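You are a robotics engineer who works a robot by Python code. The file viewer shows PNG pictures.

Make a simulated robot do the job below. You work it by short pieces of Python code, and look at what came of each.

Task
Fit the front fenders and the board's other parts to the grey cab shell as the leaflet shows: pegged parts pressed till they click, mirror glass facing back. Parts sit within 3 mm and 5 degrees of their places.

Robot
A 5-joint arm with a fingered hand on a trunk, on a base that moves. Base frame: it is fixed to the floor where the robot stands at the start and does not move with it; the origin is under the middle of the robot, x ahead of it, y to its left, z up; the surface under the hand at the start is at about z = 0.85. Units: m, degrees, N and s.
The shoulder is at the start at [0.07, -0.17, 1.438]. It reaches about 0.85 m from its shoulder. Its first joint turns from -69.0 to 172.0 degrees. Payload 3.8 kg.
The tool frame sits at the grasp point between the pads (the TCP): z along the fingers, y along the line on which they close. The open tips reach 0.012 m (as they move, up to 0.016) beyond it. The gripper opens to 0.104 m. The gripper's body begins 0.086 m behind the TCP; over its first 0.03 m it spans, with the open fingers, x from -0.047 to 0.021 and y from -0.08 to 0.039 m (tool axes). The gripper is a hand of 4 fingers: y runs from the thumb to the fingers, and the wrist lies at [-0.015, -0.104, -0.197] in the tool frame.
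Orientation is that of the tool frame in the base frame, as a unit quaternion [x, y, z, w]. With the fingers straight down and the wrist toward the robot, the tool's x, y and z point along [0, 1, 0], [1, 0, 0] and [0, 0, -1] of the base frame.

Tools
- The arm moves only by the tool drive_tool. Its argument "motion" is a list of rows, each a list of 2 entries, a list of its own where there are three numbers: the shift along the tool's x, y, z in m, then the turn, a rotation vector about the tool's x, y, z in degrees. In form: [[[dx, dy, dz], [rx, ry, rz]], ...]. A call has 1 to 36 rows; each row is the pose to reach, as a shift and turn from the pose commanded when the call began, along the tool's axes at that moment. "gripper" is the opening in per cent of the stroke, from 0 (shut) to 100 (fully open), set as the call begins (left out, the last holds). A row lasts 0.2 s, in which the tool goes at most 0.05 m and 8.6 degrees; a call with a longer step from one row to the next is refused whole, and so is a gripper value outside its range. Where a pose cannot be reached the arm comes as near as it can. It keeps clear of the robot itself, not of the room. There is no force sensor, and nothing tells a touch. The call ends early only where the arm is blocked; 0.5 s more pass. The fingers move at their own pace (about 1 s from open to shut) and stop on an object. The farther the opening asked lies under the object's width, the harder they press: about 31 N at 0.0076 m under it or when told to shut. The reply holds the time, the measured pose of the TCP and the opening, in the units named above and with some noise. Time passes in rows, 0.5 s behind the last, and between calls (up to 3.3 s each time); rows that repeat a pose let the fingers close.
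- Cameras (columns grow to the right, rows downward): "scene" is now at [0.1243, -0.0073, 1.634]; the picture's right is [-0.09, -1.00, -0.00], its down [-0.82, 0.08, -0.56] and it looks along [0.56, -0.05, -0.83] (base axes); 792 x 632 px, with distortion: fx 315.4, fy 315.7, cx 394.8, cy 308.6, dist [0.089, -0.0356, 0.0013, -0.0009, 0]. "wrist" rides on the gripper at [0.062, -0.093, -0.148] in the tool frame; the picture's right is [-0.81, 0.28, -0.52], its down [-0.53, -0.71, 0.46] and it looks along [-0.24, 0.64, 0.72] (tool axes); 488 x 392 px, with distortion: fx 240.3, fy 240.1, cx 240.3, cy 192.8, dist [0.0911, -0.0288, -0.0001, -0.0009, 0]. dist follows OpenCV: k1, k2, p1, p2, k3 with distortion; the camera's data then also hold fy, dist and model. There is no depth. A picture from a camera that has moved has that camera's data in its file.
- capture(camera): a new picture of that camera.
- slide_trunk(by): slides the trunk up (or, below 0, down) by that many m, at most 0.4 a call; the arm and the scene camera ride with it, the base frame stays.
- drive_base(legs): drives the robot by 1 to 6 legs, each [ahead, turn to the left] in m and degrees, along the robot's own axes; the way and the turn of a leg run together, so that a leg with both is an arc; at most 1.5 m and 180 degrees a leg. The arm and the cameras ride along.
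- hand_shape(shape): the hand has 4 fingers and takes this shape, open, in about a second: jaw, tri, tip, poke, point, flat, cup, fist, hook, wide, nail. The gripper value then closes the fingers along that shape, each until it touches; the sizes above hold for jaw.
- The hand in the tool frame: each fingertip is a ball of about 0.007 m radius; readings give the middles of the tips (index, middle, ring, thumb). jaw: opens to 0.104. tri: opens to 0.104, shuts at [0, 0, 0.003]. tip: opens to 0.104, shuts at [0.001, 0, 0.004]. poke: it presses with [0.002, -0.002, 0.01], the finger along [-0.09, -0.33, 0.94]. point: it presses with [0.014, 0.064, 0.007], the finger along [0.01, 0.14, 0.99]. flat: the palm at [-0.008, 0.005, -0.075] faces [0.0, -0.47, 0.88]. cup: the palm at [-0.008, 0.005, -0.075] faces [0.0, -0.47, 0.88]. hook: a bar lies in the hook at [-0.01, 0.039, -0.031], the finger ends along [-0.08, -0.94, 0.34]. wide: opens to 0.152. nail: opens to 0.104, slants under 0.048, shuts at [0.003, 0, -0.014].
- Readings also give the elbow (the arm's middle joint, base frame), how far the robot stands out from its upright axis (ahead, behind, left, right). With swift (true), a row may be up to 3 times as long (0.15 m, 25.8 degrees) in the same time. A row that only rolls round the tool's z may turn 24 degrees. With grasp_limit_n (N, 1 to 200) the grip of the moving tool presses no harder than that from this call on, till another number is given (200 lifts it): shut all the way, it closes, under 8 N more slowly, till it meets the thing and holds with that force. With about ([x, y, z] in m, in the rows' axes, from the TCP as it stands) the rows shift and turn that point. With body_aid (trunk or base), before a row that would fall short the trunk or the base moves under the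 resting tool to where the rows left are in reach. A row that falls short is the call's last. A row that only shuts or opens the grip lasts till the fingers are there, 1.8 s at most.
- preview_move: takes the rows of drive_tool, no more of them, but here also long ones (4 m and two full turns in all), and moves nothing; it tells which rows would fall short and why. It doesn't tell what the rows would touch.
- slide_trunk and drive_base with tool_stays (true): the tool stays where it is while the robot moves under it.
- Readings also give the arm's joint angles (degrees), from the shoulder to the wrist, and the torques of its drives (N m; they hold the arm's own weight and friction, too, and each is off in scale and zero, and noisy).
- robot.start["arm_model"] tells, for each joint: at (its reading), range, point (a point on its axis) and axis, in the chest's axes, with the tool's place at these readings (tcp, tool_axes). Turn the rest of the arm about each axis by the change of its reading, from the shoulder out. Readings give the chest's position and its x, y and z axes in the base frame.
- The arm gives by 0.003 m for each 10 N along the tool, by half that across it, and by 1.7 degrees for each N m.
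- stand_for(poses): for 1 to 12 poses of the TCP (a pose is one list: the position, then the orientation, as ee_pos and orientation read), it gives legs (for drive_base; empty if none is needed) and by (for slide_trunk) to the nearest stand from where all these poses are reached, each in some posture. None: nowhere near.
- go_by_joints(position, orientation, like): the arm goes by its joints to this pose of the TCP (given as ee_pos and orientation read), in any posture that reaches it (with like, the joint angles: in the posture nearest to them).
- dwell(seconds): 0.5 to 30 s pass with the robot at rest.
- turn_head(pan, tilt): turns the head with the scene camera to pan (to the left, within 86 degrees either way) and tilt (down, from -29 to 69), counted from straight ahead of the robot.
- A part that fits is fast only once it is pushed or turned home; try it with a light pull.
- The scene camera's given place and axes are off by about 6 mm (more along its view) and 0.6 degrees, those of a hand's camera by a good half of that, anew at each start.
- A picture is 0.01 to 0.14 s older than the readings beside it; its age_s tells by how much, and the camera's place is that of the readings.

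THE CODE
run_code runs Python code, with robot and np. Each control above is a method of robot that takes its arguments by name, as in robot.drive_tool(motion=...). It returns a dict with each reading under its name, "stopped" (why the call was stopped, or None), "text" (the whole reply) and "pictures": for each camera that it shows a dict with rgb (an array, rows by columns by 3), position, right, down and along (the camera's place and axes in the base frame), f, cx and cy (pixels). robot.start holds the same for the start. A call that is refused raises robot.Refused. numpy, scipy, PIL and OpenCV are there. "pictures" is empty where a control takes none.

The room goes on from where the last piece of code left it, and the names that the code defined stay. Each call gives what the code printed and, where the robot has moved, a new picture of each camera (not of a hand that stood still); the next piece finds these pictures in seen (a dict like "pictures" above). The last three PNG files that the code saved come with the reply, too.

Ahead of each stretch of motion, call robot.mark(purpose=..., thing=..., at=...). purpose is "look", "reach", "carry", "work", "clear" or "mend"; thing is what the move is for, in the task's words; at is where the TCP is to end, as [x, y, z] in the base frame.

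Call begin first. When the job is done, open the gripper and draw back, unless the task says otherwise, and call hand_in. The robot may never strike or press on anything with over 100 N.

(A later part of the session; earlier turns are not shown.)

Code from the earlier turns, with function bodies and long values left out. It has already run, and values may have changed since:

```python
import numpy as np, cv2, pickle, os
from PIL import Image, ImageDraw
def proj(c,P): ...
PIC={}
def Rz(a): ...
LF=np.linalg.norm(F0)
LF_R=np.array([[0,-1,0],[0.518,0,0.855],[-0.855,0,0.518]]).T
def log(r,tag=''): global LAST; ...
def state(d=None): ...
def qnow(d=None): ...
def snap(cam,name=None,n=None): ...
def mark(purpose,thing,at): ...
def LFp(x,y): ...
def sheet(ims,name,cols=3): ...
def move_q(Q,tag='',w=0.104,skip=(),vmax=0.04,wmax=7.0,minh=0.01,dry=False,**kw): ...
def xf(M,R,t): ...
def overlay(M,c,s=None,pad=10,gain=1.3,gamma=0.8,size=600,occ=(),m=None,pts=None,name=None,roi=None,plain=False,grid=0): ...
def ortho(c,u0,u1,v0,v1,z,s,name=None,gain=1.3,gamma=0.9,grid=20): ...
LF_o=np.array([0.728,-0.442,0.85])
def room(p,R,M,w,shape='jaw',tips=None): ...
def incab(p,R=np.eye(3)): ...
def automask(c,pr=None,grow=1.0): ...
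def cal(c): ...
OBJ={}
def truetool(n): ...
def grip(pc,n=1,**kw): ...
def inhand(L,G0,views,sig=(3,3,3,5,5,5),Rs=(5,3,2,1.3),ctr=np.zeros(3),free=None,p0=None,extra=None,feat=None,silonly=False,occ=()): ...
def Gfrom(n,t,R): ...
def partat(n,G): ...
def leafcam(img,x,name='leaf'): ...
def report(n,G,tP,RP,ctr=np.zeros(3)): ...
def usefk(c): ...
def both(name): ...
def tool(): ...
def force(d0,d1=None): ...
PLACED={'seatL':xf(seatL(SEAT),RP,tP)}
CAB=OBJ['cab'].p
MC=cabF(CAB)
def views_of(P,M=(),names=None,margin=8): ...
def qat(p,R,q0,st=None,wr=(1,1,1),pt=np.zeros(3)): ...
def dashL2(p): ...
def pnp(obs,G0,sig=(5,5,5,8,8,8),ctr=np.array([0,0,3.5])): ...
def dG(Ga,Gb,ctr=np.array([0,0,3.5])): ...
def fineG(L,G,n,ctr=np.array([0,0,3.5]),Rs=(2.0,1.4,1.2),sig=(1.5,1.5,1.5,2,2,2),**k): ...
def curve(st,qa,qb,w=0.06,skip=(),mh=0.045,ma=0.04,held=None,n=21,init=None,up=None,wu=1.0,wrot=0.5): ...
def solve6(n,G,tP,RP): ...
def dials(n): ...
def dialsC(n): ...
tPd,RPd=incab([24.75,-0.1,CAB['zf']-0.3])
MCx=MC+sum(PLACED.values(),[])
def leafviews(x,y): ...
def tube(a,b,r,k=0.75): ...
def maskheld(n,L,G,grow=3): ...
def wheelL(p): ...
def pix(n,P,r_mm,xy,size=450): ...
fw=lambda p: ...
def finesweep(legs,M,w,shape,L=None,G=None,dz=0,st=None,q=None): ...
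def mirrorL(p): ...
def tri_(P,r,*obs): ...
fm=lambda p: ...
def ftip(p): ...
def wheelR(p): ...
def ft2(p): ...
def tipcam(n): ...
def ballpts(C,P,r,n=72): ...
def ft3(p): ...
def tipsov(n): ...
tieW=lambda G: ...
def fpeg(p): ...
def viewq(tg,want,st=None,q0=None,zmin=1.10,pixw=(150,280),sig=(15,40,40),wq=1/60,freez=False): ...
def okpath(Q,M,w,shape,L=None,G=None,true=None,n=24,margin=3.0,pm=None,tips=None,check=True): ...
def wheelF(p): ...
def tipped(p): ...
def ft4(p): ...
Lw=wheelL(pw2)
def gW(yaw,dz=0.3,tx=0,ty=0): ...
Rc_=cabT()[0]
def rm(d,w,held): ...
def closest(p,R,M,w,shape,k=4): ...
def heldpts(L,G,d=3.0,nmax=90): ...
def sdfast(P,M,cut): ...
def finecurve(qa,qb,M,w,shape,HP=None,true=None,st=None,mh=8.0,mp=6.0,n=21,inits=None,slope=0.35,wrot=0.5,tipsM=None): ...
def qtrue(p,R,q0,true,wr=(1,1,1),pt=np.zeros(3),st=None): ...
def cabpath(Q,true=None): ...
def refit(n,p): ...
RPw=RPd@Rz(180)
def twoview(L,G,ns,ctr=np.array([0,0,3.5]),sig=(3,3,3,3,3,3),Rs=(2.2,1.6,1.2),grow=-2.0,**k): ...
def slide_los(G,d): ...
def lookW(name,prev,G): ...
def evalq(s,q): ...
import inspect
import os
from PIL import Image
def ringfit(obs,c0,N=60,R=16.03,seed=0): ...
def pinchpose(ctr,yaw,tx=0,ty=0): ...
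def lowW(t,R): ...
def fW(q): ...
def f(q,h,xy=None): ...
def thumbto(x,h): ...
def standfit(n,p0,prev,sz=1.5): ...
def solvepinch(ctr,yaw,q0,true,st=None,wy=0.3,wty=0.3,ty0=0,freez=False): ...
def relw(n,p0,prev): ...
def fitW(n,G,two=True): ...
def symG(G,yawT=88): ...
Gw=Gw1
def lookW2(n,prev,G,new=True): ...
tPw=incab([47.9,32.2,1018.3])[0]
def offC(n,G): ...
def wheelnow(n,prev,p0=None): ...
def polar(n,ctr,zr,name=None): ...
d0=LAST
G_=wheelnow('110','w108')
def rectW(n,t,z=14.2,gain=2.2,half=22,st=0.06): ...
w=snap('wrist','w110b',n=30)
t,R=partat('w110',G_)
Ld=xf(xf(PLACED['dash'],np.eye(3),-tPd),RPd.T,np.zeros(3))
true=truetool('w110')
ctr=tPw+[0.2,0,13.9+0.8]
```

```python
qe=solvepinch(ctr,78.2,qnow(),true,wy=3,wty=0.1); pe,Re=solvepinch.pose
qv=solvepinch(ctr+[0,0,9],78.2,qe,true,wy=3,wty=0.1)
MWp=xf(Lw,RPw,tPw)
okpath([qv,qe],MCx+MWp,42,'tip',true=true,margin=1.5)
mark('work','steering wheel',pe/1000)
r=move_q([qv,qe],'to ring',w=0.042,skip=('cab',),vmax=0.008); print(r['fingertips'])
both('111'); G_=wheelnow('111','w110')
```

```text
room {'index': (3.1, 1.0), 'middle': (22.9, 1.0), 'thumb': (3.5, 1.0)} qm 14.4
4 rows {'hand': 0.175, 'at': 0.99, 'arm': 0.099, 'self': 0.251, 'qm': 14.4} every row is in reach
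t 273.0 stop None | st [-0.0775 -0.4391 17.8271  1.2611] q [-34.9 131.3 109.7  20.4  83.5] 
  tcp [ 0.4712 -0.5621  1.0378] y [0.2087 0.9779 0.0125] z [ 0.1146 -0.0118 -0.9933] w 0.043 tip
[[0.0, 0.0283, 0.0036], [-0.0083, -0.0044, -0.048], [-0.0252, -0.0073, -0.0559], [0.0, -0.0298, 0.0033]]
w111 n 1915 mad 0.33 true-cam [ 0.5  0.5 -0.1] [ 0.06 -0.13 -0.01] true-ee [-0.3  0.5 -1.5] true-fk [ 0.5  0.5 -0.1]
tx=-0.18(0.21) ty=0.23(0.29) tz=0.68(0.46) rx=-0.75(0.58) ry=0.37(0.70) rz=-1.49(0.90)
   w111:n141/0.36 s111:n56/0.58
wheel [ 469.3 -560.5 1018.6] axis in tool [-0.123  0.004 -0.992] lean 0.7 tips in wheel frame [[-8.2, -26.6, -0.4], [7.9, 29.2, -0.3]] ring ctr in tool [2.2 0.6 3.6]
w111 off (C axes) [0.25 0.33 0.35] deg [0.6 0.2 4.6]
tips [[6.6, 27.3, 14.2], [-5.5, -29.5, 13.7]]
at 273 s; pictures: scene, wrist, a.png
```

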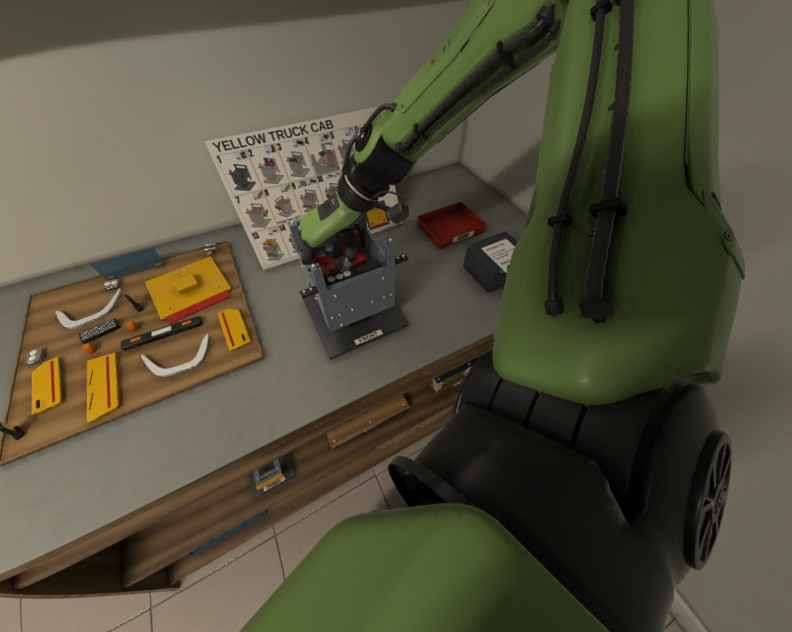

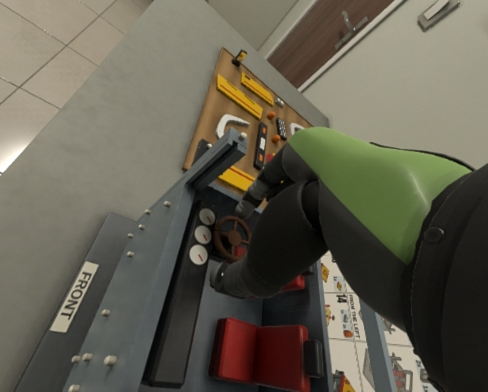

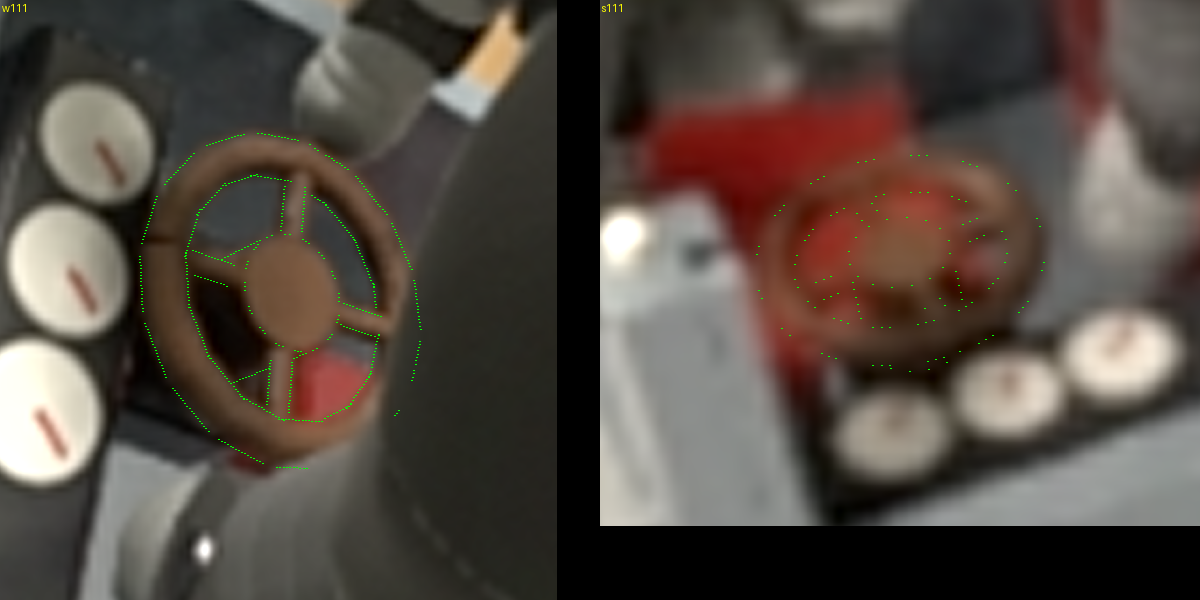

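```python
r=grip(0,n=2,grasp_limit_n=1.5)
both('112'); G_=wheelnow('112','w111'); t,R=partat('w112',G_); i1=rectW('w112',t,13.9)
d0=LAST
r=log(robot.slide_trunk(by=0.003),'trunk'); print(r['fingertips'],state(),force(d0))
both('113'); G_=wheelnow('113','w112'); t,R=partat('w113',G_)
sheet([i1,rectW('w113',t,13.9)],'/workdir/b.png',2)
```

```text
grip None 0.0335 [[-0.0001, 0.0236, 0.0038], [-0.0085, -0.0051, -0.0494], [-0.0246, -0.0072, -0.0585], [0.0008, -0.0243, 0.0028]]
w112 n 1919 mad 0.34 true-cam [ 0.4  0.7 -0. ] [ 0.04 -0.1  -0.02] true-ee [-0.4  0.6 -1.5] true-fk [ 0.4  0.7 -0. ]
tx=-0.25(0.18) ty=0.19(0.26) tz=0.57(0.42) rx=-1.00(0.61) ry=0.99(0.74) rz=-2.33(0.94)
   w112:n124/0.29 s112:n54/0.33
wheel [ 469.2 -560.4 1018.8] axis in tool [-0.133  0.002 -0.991] lean 1.2 tips in wheel frame [[-6.9, -22.2, -1.0], [8.0, 23.4, -0.2]] ring ctr in tool [1.6 0.5 3.3]
w112 off (C axes) [0.16 0.35 0.47] deg [0.9 0.8 5.4]
tips [[5.3, 22.8, 13.7], [-5.7, -23.8, 13.9]]
[[-0.0001, 0.0236, 0.0038], [-0.0085, -0.0051, -0.0494], [-0.0246, -0.0072, -0.0585], [0.0008, -0.0243, 0.0028]] [-0.0775 -0.4383 17.8304  1.2667] [-1.1 -2.   4.4]
w113 n 1946 mad 0.34 true-cam [ 0.6 -0.2 -1.7] [ 0.07 -0.11 -0.05] true-ee [ 0.4 -0.1 -1.9] true-fk [ 0.6 -0.2 -1.7]
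tx=0.05(0.18) ty=-0.35(0.28) tz=-0.17(0.45) rx=0.28(0.66) ry=0.99(0.71) rz=1.78(0.83)
   w113:n134/0.29 s113:n57/0.55
wheel [ 468.6 -561.1 1019.5] axis in tool [-0.135  0.012 -0.991] lean 1.0 tips in wheel frame [[-5.9, -22.8, 1.0], [5.6, 23.7, 1.3]] ring ctr in tool [2.4 0.2 4.9]
w113 off (C axes) [-0.39 -0.29  1.16] deg [0.2 1.  1.2]
tips [[5.5, 22.5, 16.1], [-5.5, -24.1, 16.4]]
at 275 s; pictures: scene, wrist, a.png, b.png
```

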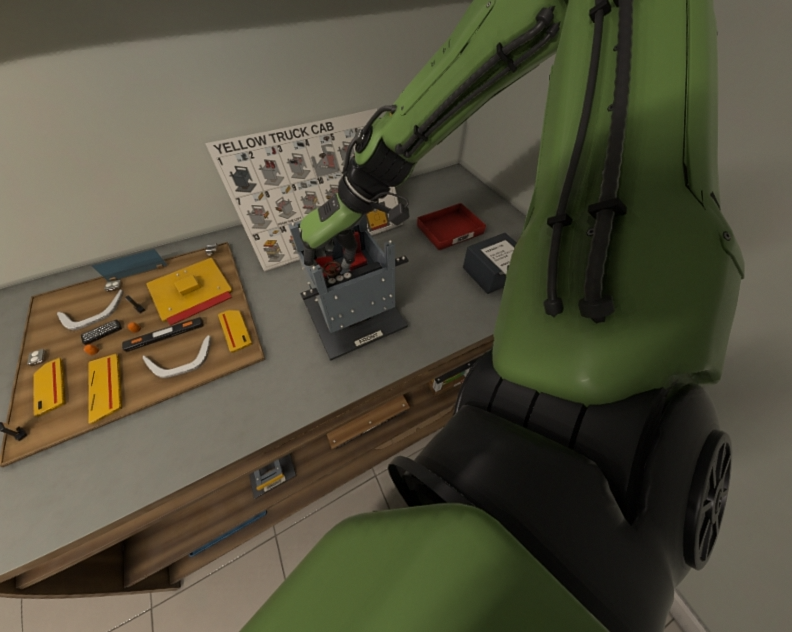

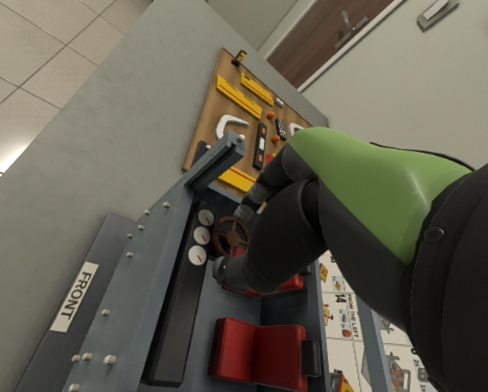

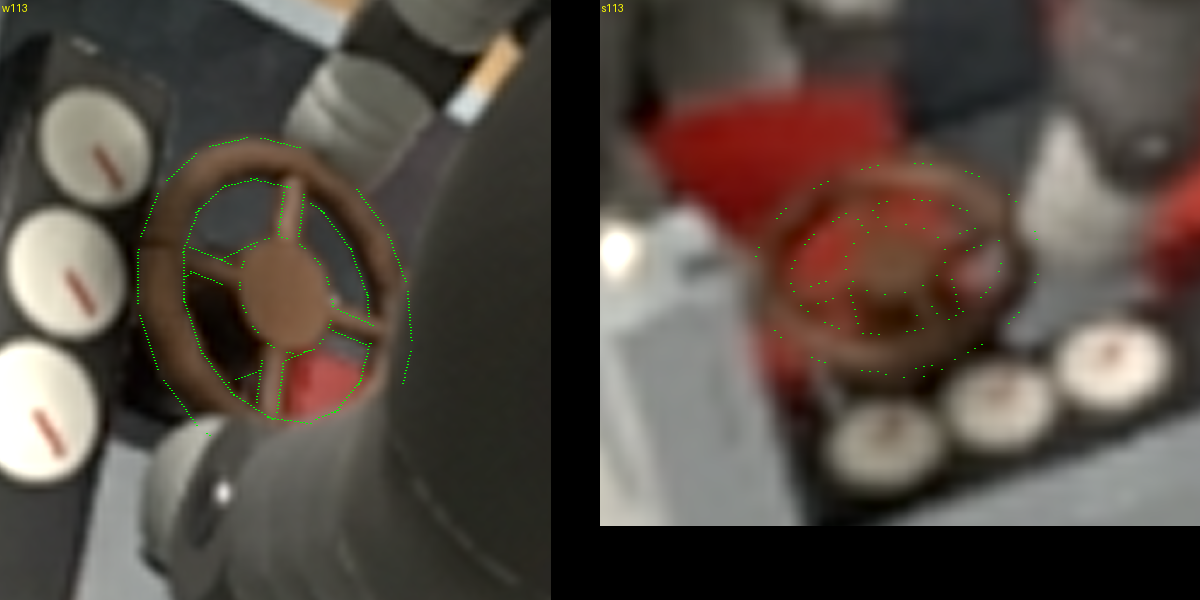

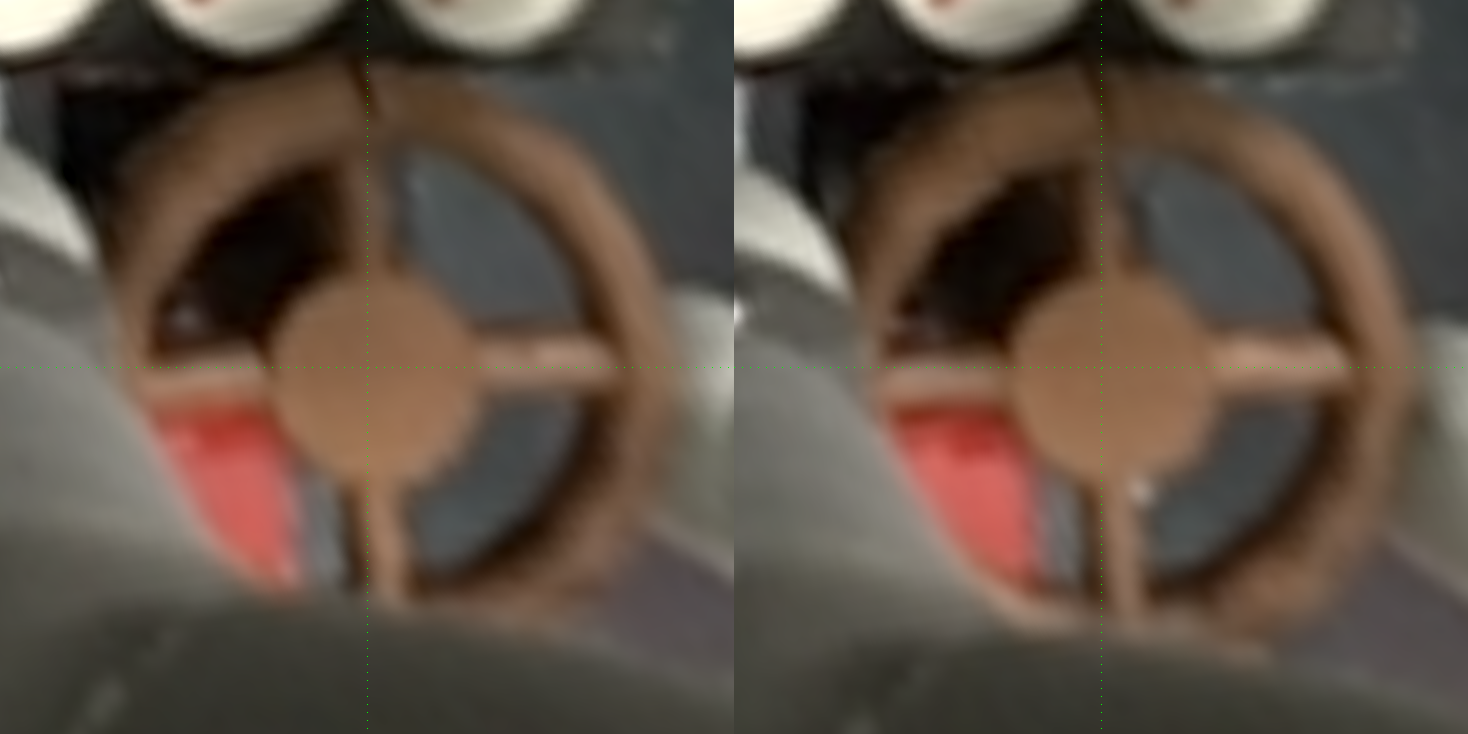

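```python
PLACED['wheel']=xf(Lw,RPw@Rz(3.3),tPw); MCx=MC+[p for k in PLACED for p in PLACED[k]]
OBJ.pop('wheel',None)
for P in ([530,-225,860],[765,-70,860]):
    print(P); v=views_of(np.array(P,float)); print(v if v is None else v[:14])
```

```text
[530, -225, 860]
[(0.76, 'w96', [286.0, 378.0], [-0.49, -0.5, 0.71]), (0.76, 'w97', [287.0, 378.0], [-0.49, -0.51, 0.71]), (0.93, 'w95', [282.0, 362.0], [-0.36, -0.47, 0.81]), (1.16, 'w8', [9.0, 368.0], [0.37, 0.26, 0.9]), (1.72, 's69', [153.0, 437.0], [-0.59, -0.17, 0.79]), (1.72, 's70', [153.0, 438.0], [-0.59, -0.17, 0.79]), (1.72, 's71', [153.0, 438.0], [-0.59, -0.17, 0.79]), (1.72, 's72', [152.0, 438.0], [-0.59, -0.17, 0.79]), (1.81, 's74', [186.0, 410.0], [-0.58, -0.16, 0.8]), (1.81, 's75', [186.0, 410.0], [-0.58, -0.16, 0.8]), (1.81, 's76', [186.0, 410.0], [-0.58, -0.16, 0.8]), (1.81, 's77', [186.0, 410.0], [-0.58, -0.16, 0.8]), (1.81, 's78', [186.0, 410.0], [-0.58, -0.16, 0.8]), (1.81, 's79', [186.0, 410.0], [-0.58, -0.16, 0.8])]
[765, -70, 860]
[(0.65, 'w29', [39.0, 373.0], [-0.07, 0.74, 0.67]), (0.72, 'w30', [119.0, 353.0], [-0.17, 0.82, 0.55]), (0.72, 'w31', [118.0, 359.0], [-0.16, 0.82, 0.55]), (0.77, 'w45', [301.0, 362.0], [-0.27, 0.53, 0.8]), (0.77, 'w46', [300.0, 362.0], [-0.27, 0.53, 0.8]), (0.86, 'w32', [21.0, 283.0], [-0.14, 0.67, 0.73]), (0.86, 'w44', [279.0, 364.0], [-0.24, 0.49, 0.84]), (0.94, 'w47', [261.0, 369.0], [-0.22, 0.46, 0.86]), (1.29, 'w8', [261.0, 381.0], [-0.21, -0.12, 0.97]), (1.5, 'w3', [61.0, 81.0], [-0.33, -0.65, 0.68]), (1.86, 'w2', [61.0, 134.0], [-0.28, -0.55, 0.79]), (1.92, 's74', [43.0, 380.0], [-0.72, -0.3, 0.63]), (1.92, 's75', [43.0, 380.0], [-0.72, -0.3, 0.62]), (1.92, 's76', [43.0, 380.0], [-0.72, -0.3, 0.62])]
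at 275 s; pictures: none, as the robot has not moved
```

```python
ims=[]
for n in ('w95','w96','w98','w8','s95','s69'):
    ims.append(ortho(cal(n),0.495,0.615,-0.31,-0.15,0.861,3600,None,gain=1.1))
print(ims[0].size)
sheet(ims,'/workdir/a.png',3)
```

```text
(577, 432)
at 275 s; pictures: a.png
```

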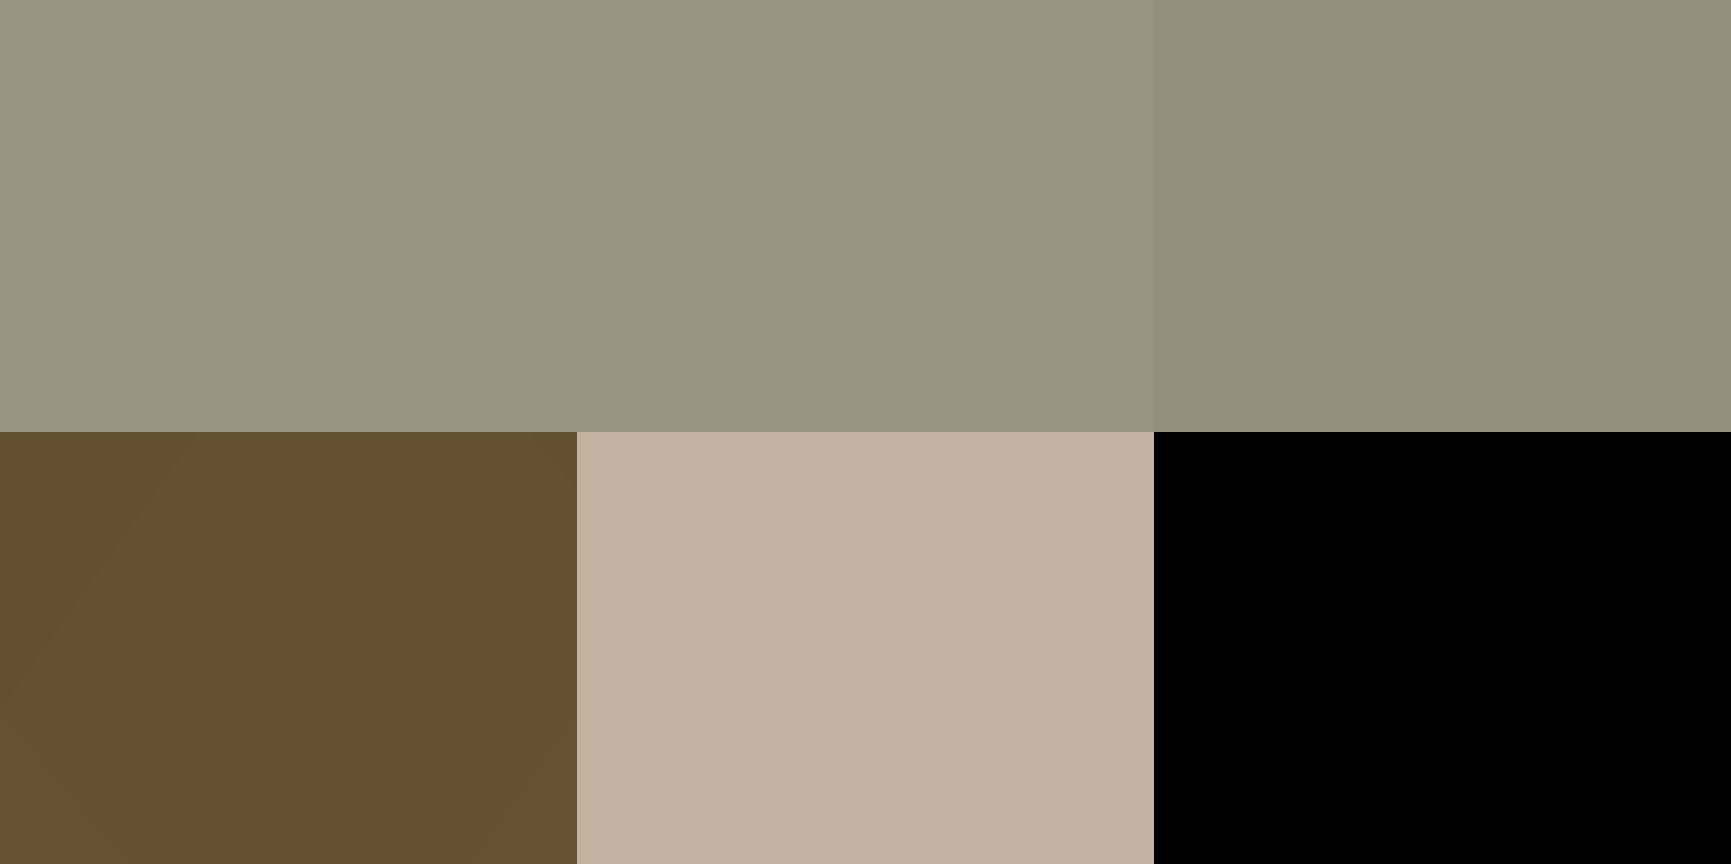

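```python
ims=[]
for n in ('w95','w96','w98','w8','s95','s69'):
    ims.append(ortho(cal(n),495,615,-310,-150,861,3.6,None,gain=1.1))
sheet(ims,'/workdir/a.png',3)
ims=[]
for n in ('w29','w30','w45','w32','w44','w8'):
    ims.append(ortho(cal(n),720,840,-160,0,861,3.6,None,gain=1.1))
sheet(ims,'/workdir/b.png',3)
```

```text
at 275 s; pictures: a.png, b.png
```

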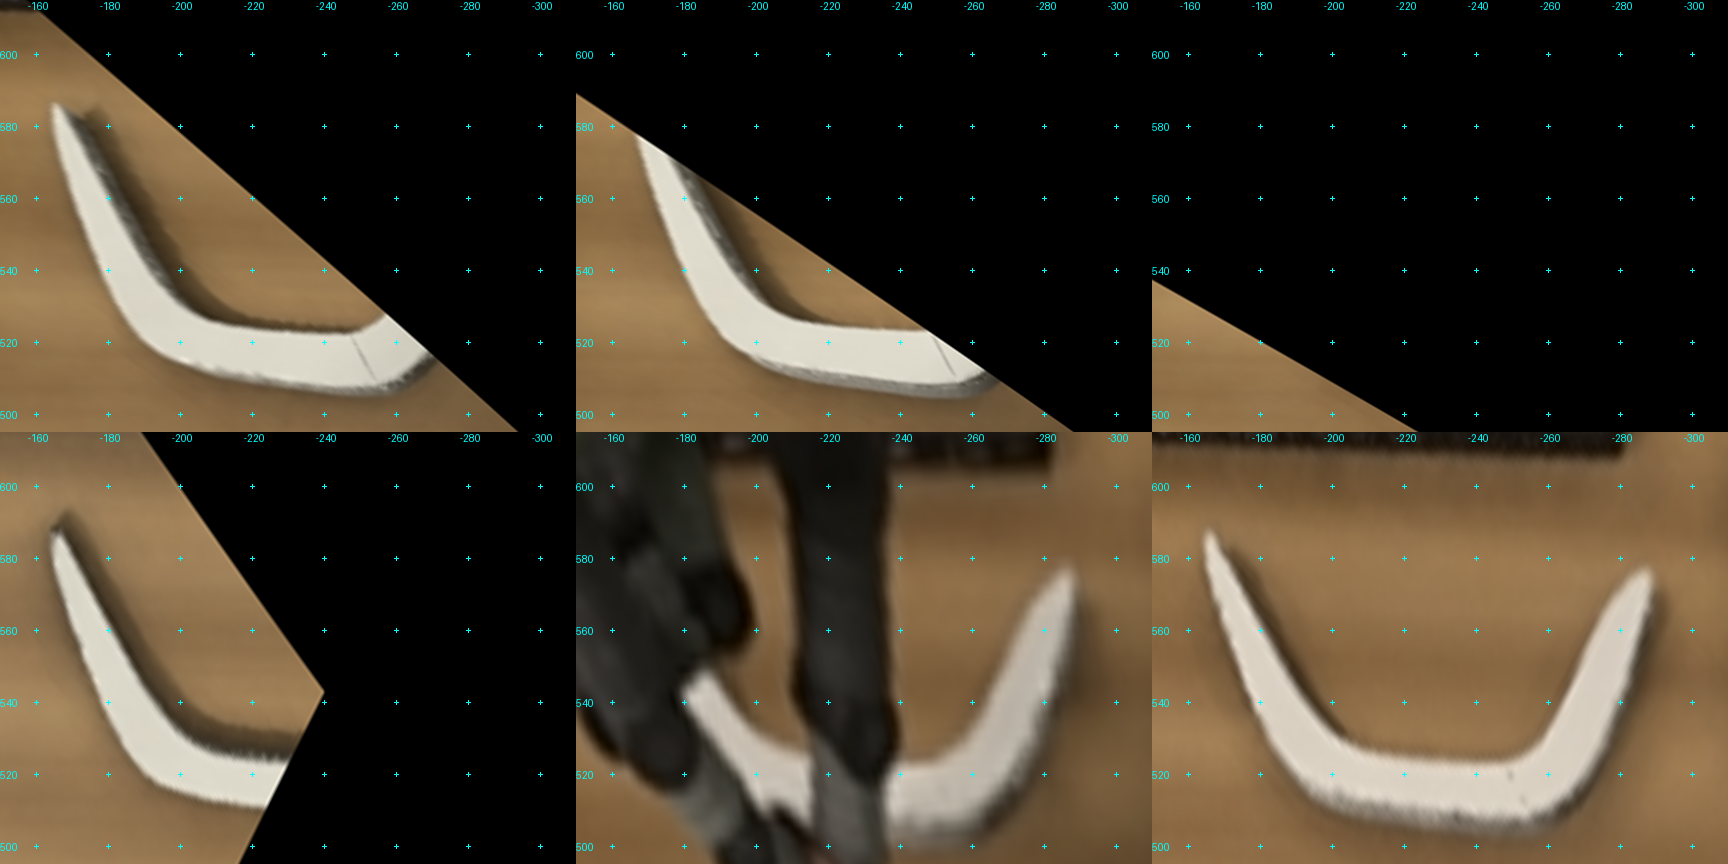

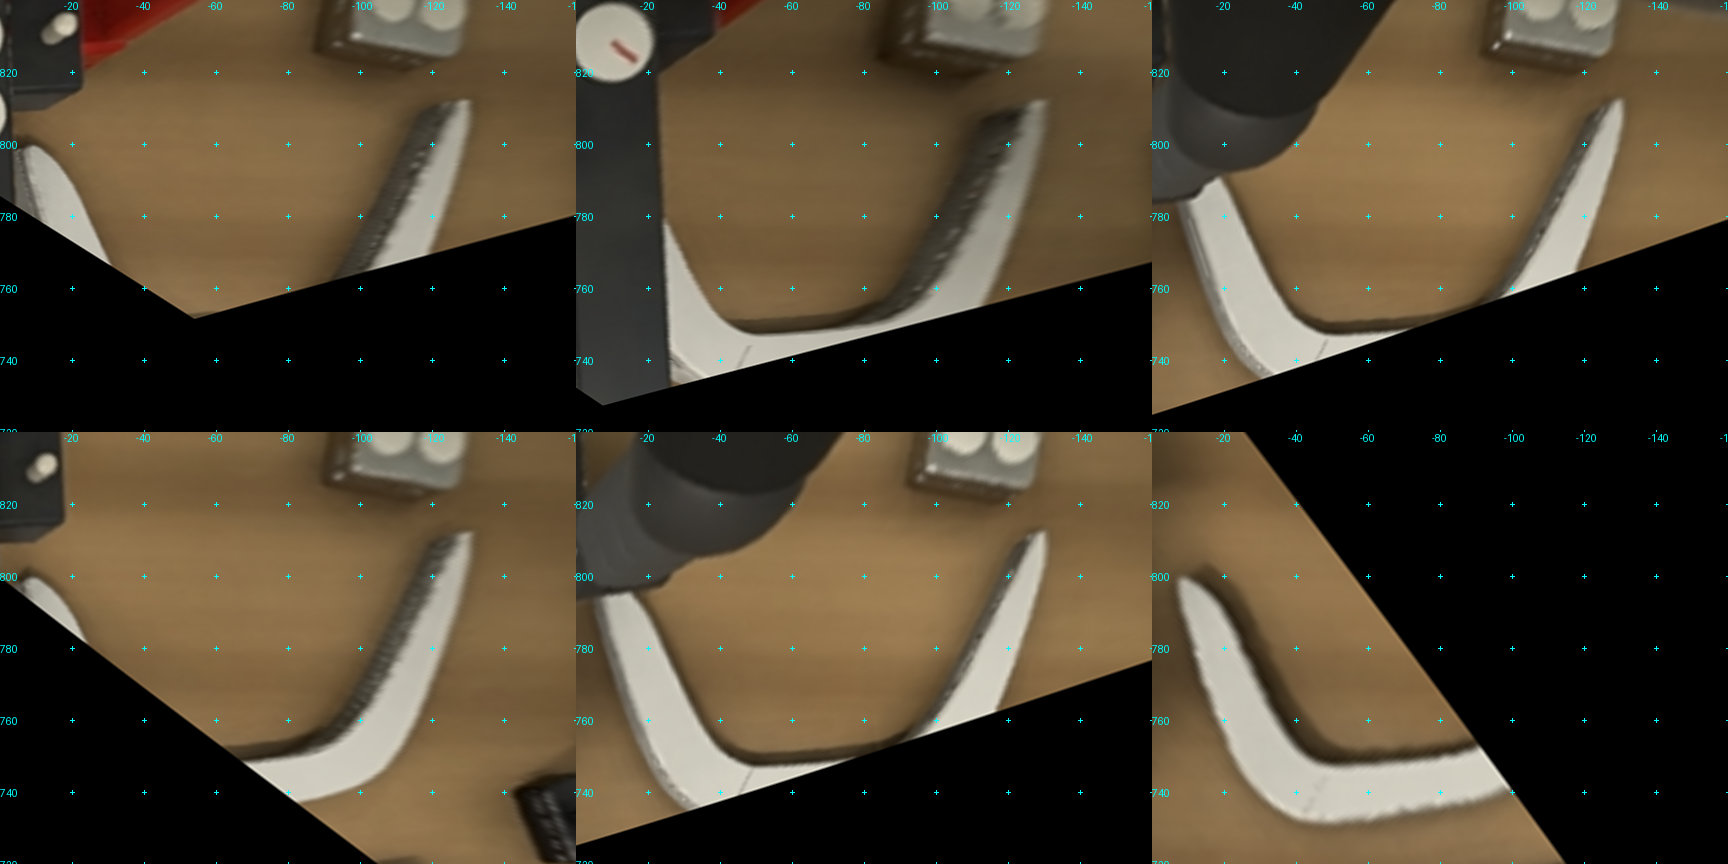

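```python
print([f for f in os.listdir('/workdir') if f.endswith('.png')])
print(LF_o,LF_R); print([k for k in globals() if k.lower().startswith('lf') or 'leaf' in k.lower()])
Pl=(LF_o+LF_R@[0.36,0.14,0])*1000
v=views_of(Pl); print(v[:12])
Pl=(LF_o+LF_R@[0.36,0.24,0])*1000
v=views_of(Pl); print(v[:12])
```

```text
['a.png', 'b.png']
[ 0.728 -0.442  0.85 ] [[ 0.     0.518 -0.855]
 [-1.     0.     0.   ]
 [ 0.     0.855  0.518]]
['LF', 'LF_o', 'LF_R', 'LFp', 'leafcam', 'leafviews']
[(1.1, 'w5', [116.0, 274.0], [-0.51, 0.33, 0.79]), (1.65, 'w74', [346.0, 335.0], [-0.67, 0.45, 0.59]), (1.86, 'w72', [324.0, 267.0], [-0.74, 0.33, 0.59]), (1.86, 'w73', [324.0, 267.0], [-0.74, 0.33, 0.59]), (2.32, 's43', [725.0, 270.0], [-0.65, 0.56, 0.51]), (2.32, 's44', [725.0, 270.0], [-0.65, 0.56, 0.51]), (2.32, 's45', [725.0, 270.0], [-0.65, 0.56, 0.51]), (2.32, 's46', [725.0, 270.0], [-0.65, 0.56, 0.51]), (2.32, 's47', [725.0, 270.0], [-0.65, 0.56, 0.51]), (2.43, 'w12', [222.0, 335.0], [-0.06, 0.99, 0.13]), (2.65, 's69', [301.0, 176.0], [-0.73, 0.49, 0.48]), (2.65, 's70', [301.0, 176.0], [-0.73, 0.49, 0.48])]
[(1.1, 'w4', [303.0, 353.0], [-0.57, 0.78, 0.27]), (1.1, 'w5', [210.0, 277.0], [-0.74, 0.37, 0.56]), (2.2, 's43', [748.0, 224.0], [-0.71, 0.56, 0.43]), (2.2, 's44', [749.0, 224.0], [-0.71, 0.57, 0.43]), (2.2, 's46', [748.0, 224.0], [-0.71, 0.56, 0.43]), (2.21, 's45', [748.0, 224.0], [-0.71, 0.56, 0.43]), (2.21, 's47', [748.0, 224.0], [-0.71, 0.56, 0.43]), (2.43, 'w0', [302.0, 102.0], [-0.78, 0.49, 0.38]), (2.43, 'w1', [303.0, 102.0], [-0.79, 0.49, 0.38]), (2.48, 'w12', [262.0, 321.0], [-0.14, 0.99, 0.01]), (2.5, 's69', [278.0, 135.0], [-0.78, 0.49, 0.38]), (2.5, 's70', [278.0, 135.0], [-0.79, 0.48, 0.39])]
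at 275 s; pictures: none, as the robot has not moved
```

```python
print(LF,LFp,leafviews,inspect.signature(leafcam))
def leafrect(n,x0,x1,y0,y1,s,gain=1.2,sharp=0.0):
    c=cal(n); X,Y=np.meshgrid(np.arange(x0,x1,1/s),np.arange(y1,y0,-1/s)); P=LF_o+np.stack([X,Y,0*X],-1)@LF_R.T/1000
    uv=proj(c,P.reshape(-1,3)).reshape(*X.shape,2).astype(np.float32); I=cv2.remap(c['rgb'].astype(np.float32),uv[...,0],uv[...,1],cv2.INTER_LANCZOS4)
    if sharp: I=I+sharp*(I-cv2.GaussianBlur(I,(0,0),s*1.0))
    return Image.fromarray(np.clip(I*gain,0,255).astype(np.uint8))
leafrect('w5',0,450,0,315,3.4).save('/workdir/a.png')
leafrect('w4',0,450,0,315,3.4).save('/workdir/b.png')
```

```text
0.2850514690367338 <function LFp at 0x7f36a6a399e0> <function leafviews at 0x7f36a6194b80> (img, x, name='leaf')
at 275 s; pictures: a.png, b.png
```

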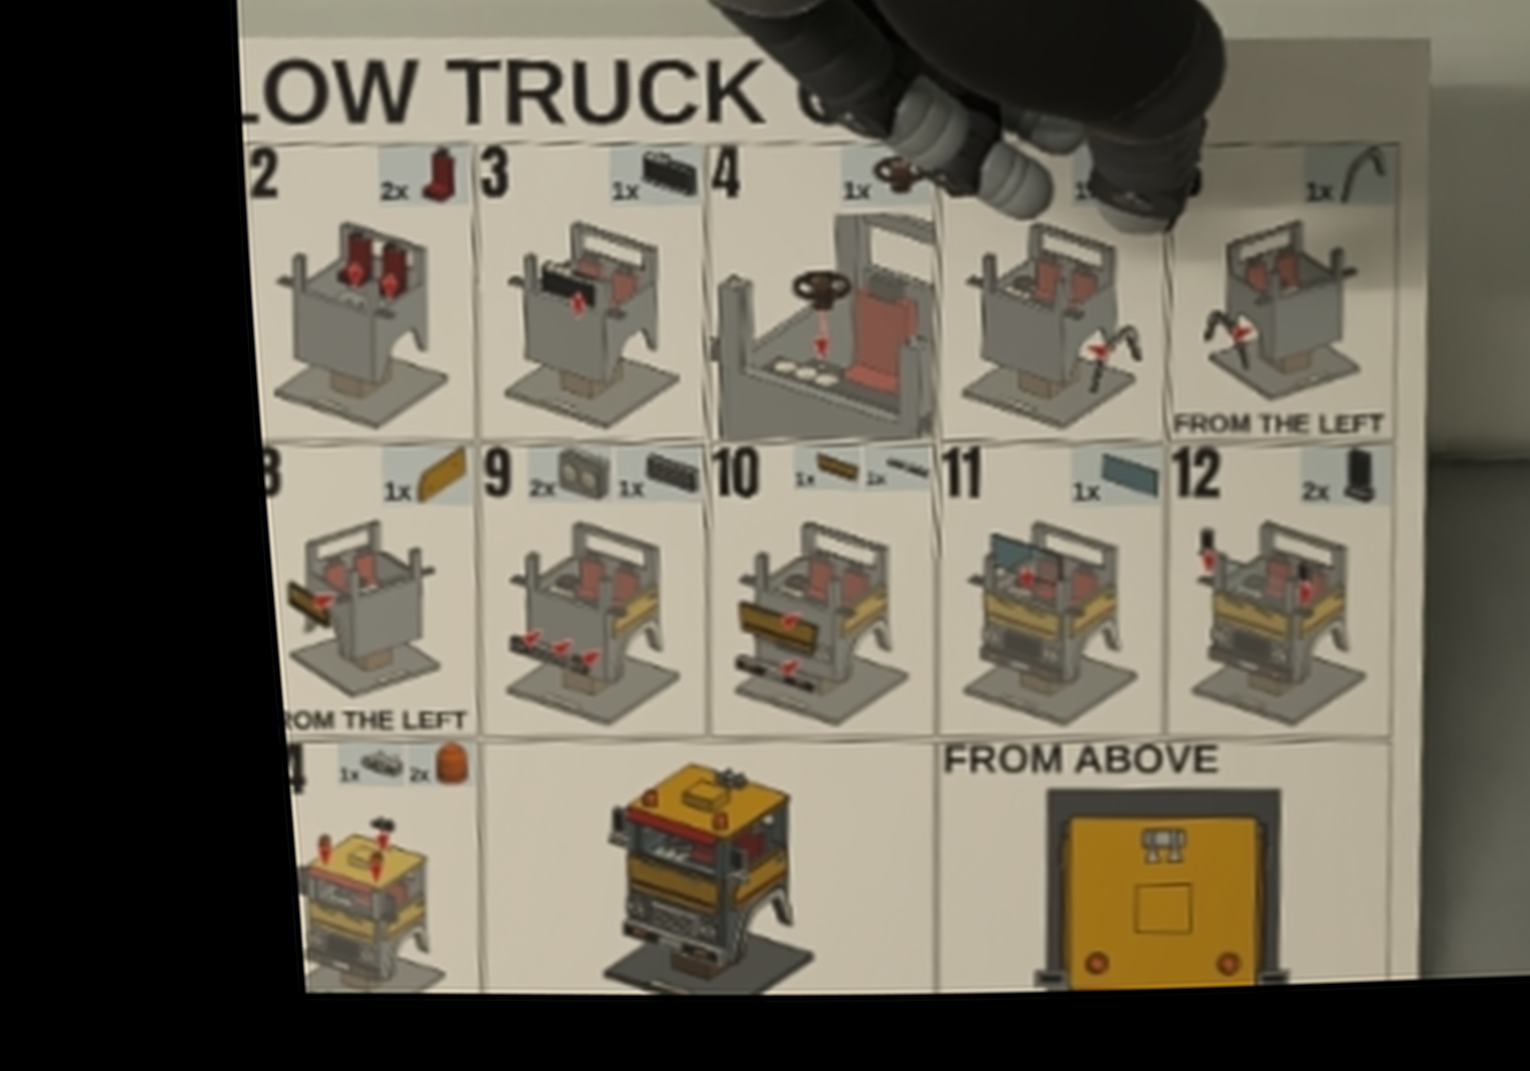

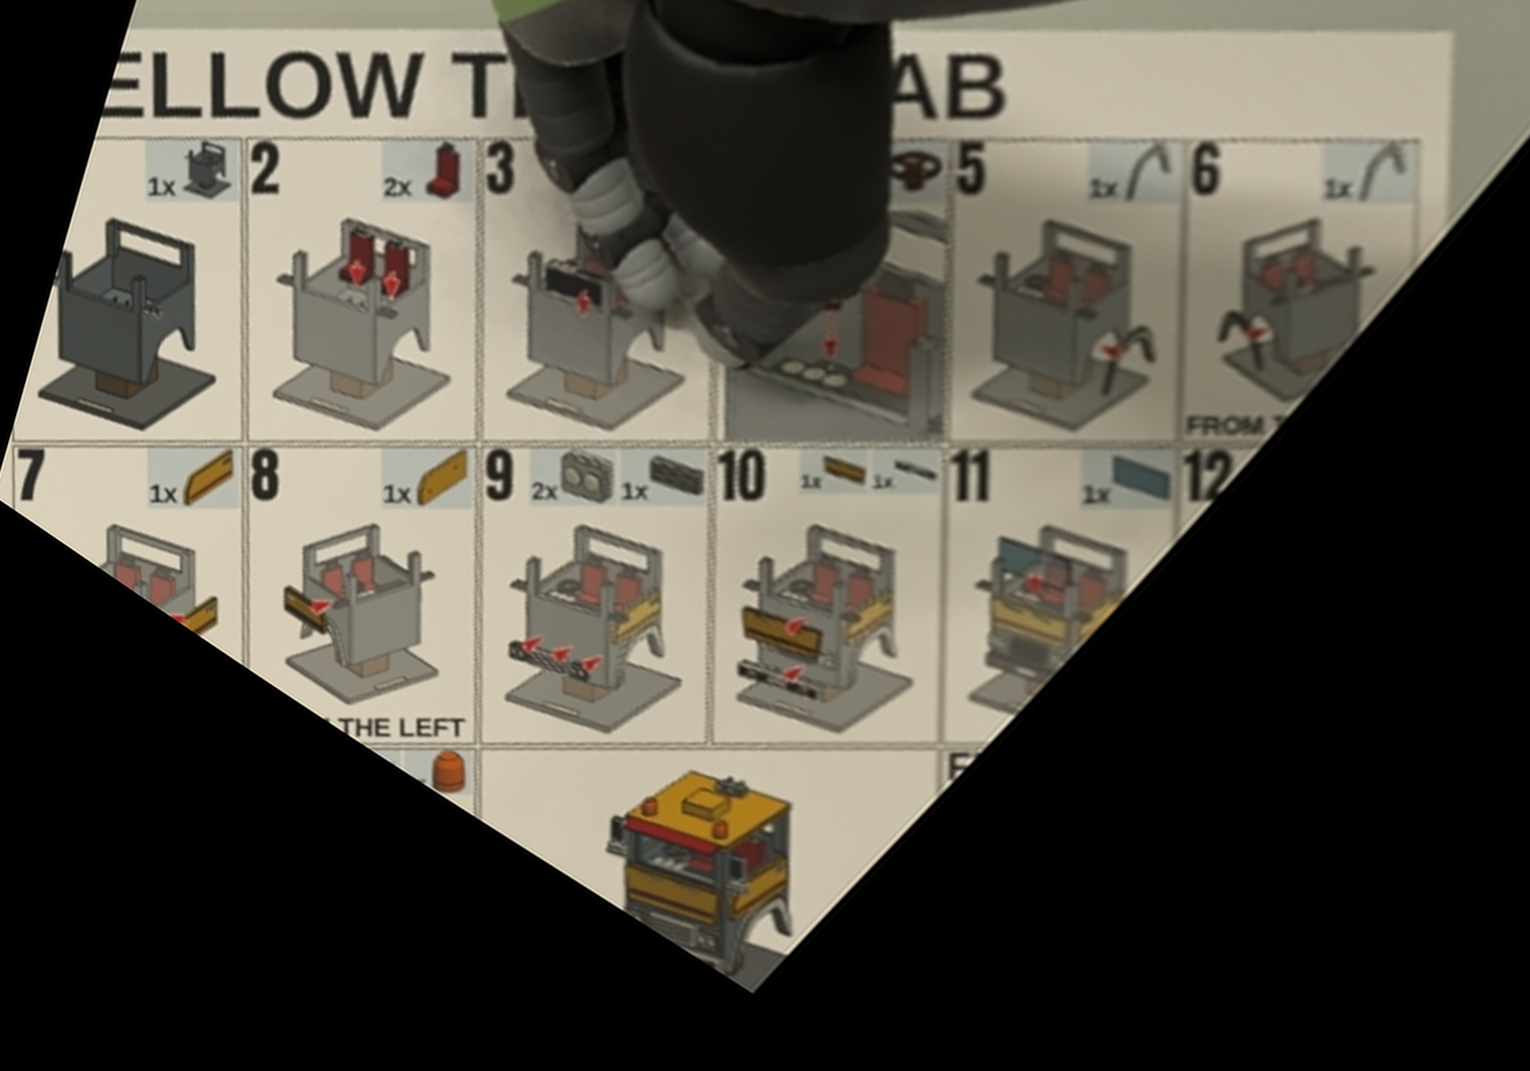

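```python
for s in (1,-1):
    P=incab([70,s*75,968])[0]; v=views_of(P,MC); v=[x for x in v if x[3][1]*s>0.25]; print(s,v[:12])
print(CAB)
```

```text
1 [(1.44, 's57', [706.0, 348.0], [-0.6, 0.5, 0.63]), (1.44, 's58', [706.0, 348.0], [-0.6, 0.5, 0.63]), (1.44, 's59', [706.0, 348.0], [-0.6, 0.5, 0.63]), (1.44, 's61', [706.0, 348.0], [-0.6, 0.5, 0.63]), (1.44, 's62', [706.0, 348.0], [-0.6, 0.5, 0.63]), (1.44, 's63', [705.0, 348.0], [-0.6, 0.5, 0.63]), (1.85, 's33', [752.0, 511.0], [-0.43, 0.53, 0.73]), (2.0, 's10', [517.0, 414.0], [-0.52, 0.39, 0.76]), (2.0, 's11', [517.0, 414.0], [-0.52, 0.39, 0.76]), (2.0, 's12', [517.0, 414.0], [-0.52, 0.39, 0.76]), (2.0, 's9', [517.0, 414.0], [-0.52, 0.39, 0.76]), (2.04, 's55', [350.0, 306.0], [-0.56, 0.29, 0.77])]
-1 [(0.58, 'w35', [58.0, 250.0], [-0.6, -0.32, 0.73]), (0.59, 'w38', [73.0, 238.0], [-0.61, -0.32, 0.72]), (0.59, 'w40', [79.0, 241.0], [-0.63, -0.32, 0.71]), (0.6, 'w39', [72.0, 240.0], [-0.62, -0.31, 0.72]), (0.61, 'w41', [61.0, 238.0], [-0.6, -0.3, 0.74])]
{'u': 420.74589566074195, 'v': -592.4599985474023, 'yaw': -0.6348221157081717, 'W': 74.88655476979592, 'L': 139.93017625489804, 'tw': 5.641728929835906, 'zt': 1028.8377336030785, 'zb': 908.9756500582328, 'zp': 1084.7828056173262, 'a0': 14.304057827064693, 'a1': 50.88084229324203, 'za': 963.7627474893549, 'fpl': 13.976875281114957, 'fpw': 14.518015104008944, 'rpl': 13.932875660377313, 'rpw': 14.672765300149806, 'm0': 0.1600396240765158, 'm1': 13.570505850177259, 'mw': 103.86246376720418, 'mz0': 1030.7778267729861, 'mz1': 1037.1362881038024, 's0': 0.032685070870015105, 's1': 2.929010011644647, 's2': 7.24127693168629, 's3': 13.983378873165945, 'sw': 60.35636911826976, 'tf': 9.845660158505162, 'ztf': 1028.699226119685, 'tr': 6.0045065738980865, 'ztr': 1042.7477027250343, 'bl':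 5.74229369926545, 'bz': 1074.904017400921, 'zf': 972.3867181498155, 'b0': -22.973049461062473, 'b1': 163.9379478179904, 'bw': 96.02916656448267, 'bz1': 857.748981800699, 'ph': 3.3539576918254568, 'rx': 133.6107710667156, 'ry': 66.8906535365228, 'fx': 8.119696233937754, 'fy': 70.102381373536, 'mx': 7.620411853917174, 'my1': 96.58371564537929, 'my2': 84.44616839027589, 'sx': 101.5438459717143, 'sy1': 43.19279283821982, 'sy2': 21.2612079693502, 'd1x': 97.30812718698344, 'd1z': 1011.2010997280805, 'd2x': 32.96349615010449, 'd2z': 1003.8, 'f1x': 92.52783820272613, 'f1z': 971.783694426432, 'f2x': 47.82462348733648, 'f2z': 967.5234722846226, 'ly1': 64.5154313804678, 'ly2': 47.515886759037684, 'lz': 955.6891185078963, 'gy': 22.24403652218768, 'gz': 955.365659667263, 'by': 49.911359705972885, 'buz': 921.8, 'py1': 47.54616000063468, 'pz1': 1011.2418999642175, 'py2': -48.593831631619494, 'pz2': 1011.5070535885574, 'dx': 24.964857466929708, 'dy1': 40.16391299693581, 'dy2': -24.3, 'pr': 2.189970136050203, 'pl': 4.791810794026481, 'pc': 0.9}
at 275 s; pictures: none, as the robot has not moved
```

```python
def planeview(n,o,ex,ey,x0,x1,y0,y1,s,gain=1.6,gamma=0.8,grid=20,lines=None,pts=None):
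    """rectified view of the plane through o (mm) with axes ex (right), ey (up)"""
    c=cal(n); X,Y=np.meshgrid(np.arange(x0,x1,1/s),np.arange(y1,y0,-1/s)); P=o+X[...,None]*np.array(ex)+Y[...,None]*np.array(ey)
    uv=proj(c,P.reshape(-1,3)/1000).reshape(*X.shape,2).astype(np.float32); I=cv2.remap(c['rgb'].astype(np.float32),uv[...,0],uv[...,1],cv2.INTER_CUBIC)
    im=Image.fromarray((np.clip(I*gain/255,0,1)**gamma*255).astype(np.uint8)); d=ImageDraw.Draw(im); f=lambda x,y:((x-x0)*s,(y1-y)*s)
    if grid:
        for x in range(int(np.ceil(x0/grid))*grid,int(x1),grid):
            d.text((f(x,y1)[0]-5,0),str(x),fill=(0,255,255))
            for y in range(int(np.ceil(y0/grid))*grid,int(y1),grid): a,b=f(x,y); d.line([(a-2,b),(a+2,b)],fill=(0,255,255)); d.line([(a,b-2),(a,b+2)],fill=(0,255,255))
        for y in range(int(np.ceil(y0/grid))*grid,int(y1),grid): d.text((0,f(x0,y)[1]-5),str(y),fill=(0,255,255))
    for L in lines or []: d.line([f(*p) for p in L],fill=(0,255,0))
    for p in ([] if pts is None else pts): a,b=f(*p); d.ellipse([a-2.2*s,b-2.2*s,a+2.2*s,b+2.2*s],outline=(255,0,255))
    d.text((30,12),n,fill=(255,255,0)); return im
pg=[(CAB[k+'x'],CAB[k+'z']) for k in ('d1','d2','f1','f2')]
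ims=[planeview(n,incab([0,s*CAB['W'],0])[0],Rc_[:,0],[0,0,1],-10,150,895,1040,3.6,pts=pg) for n,s in (('s57',1),('s33',1),('s10',1),('w35',-1),('w40',-1),('w12',1))]
sheet(ims,'/workdir/a.png',3)
```

```text
at 275 s; pictures: a.png
```

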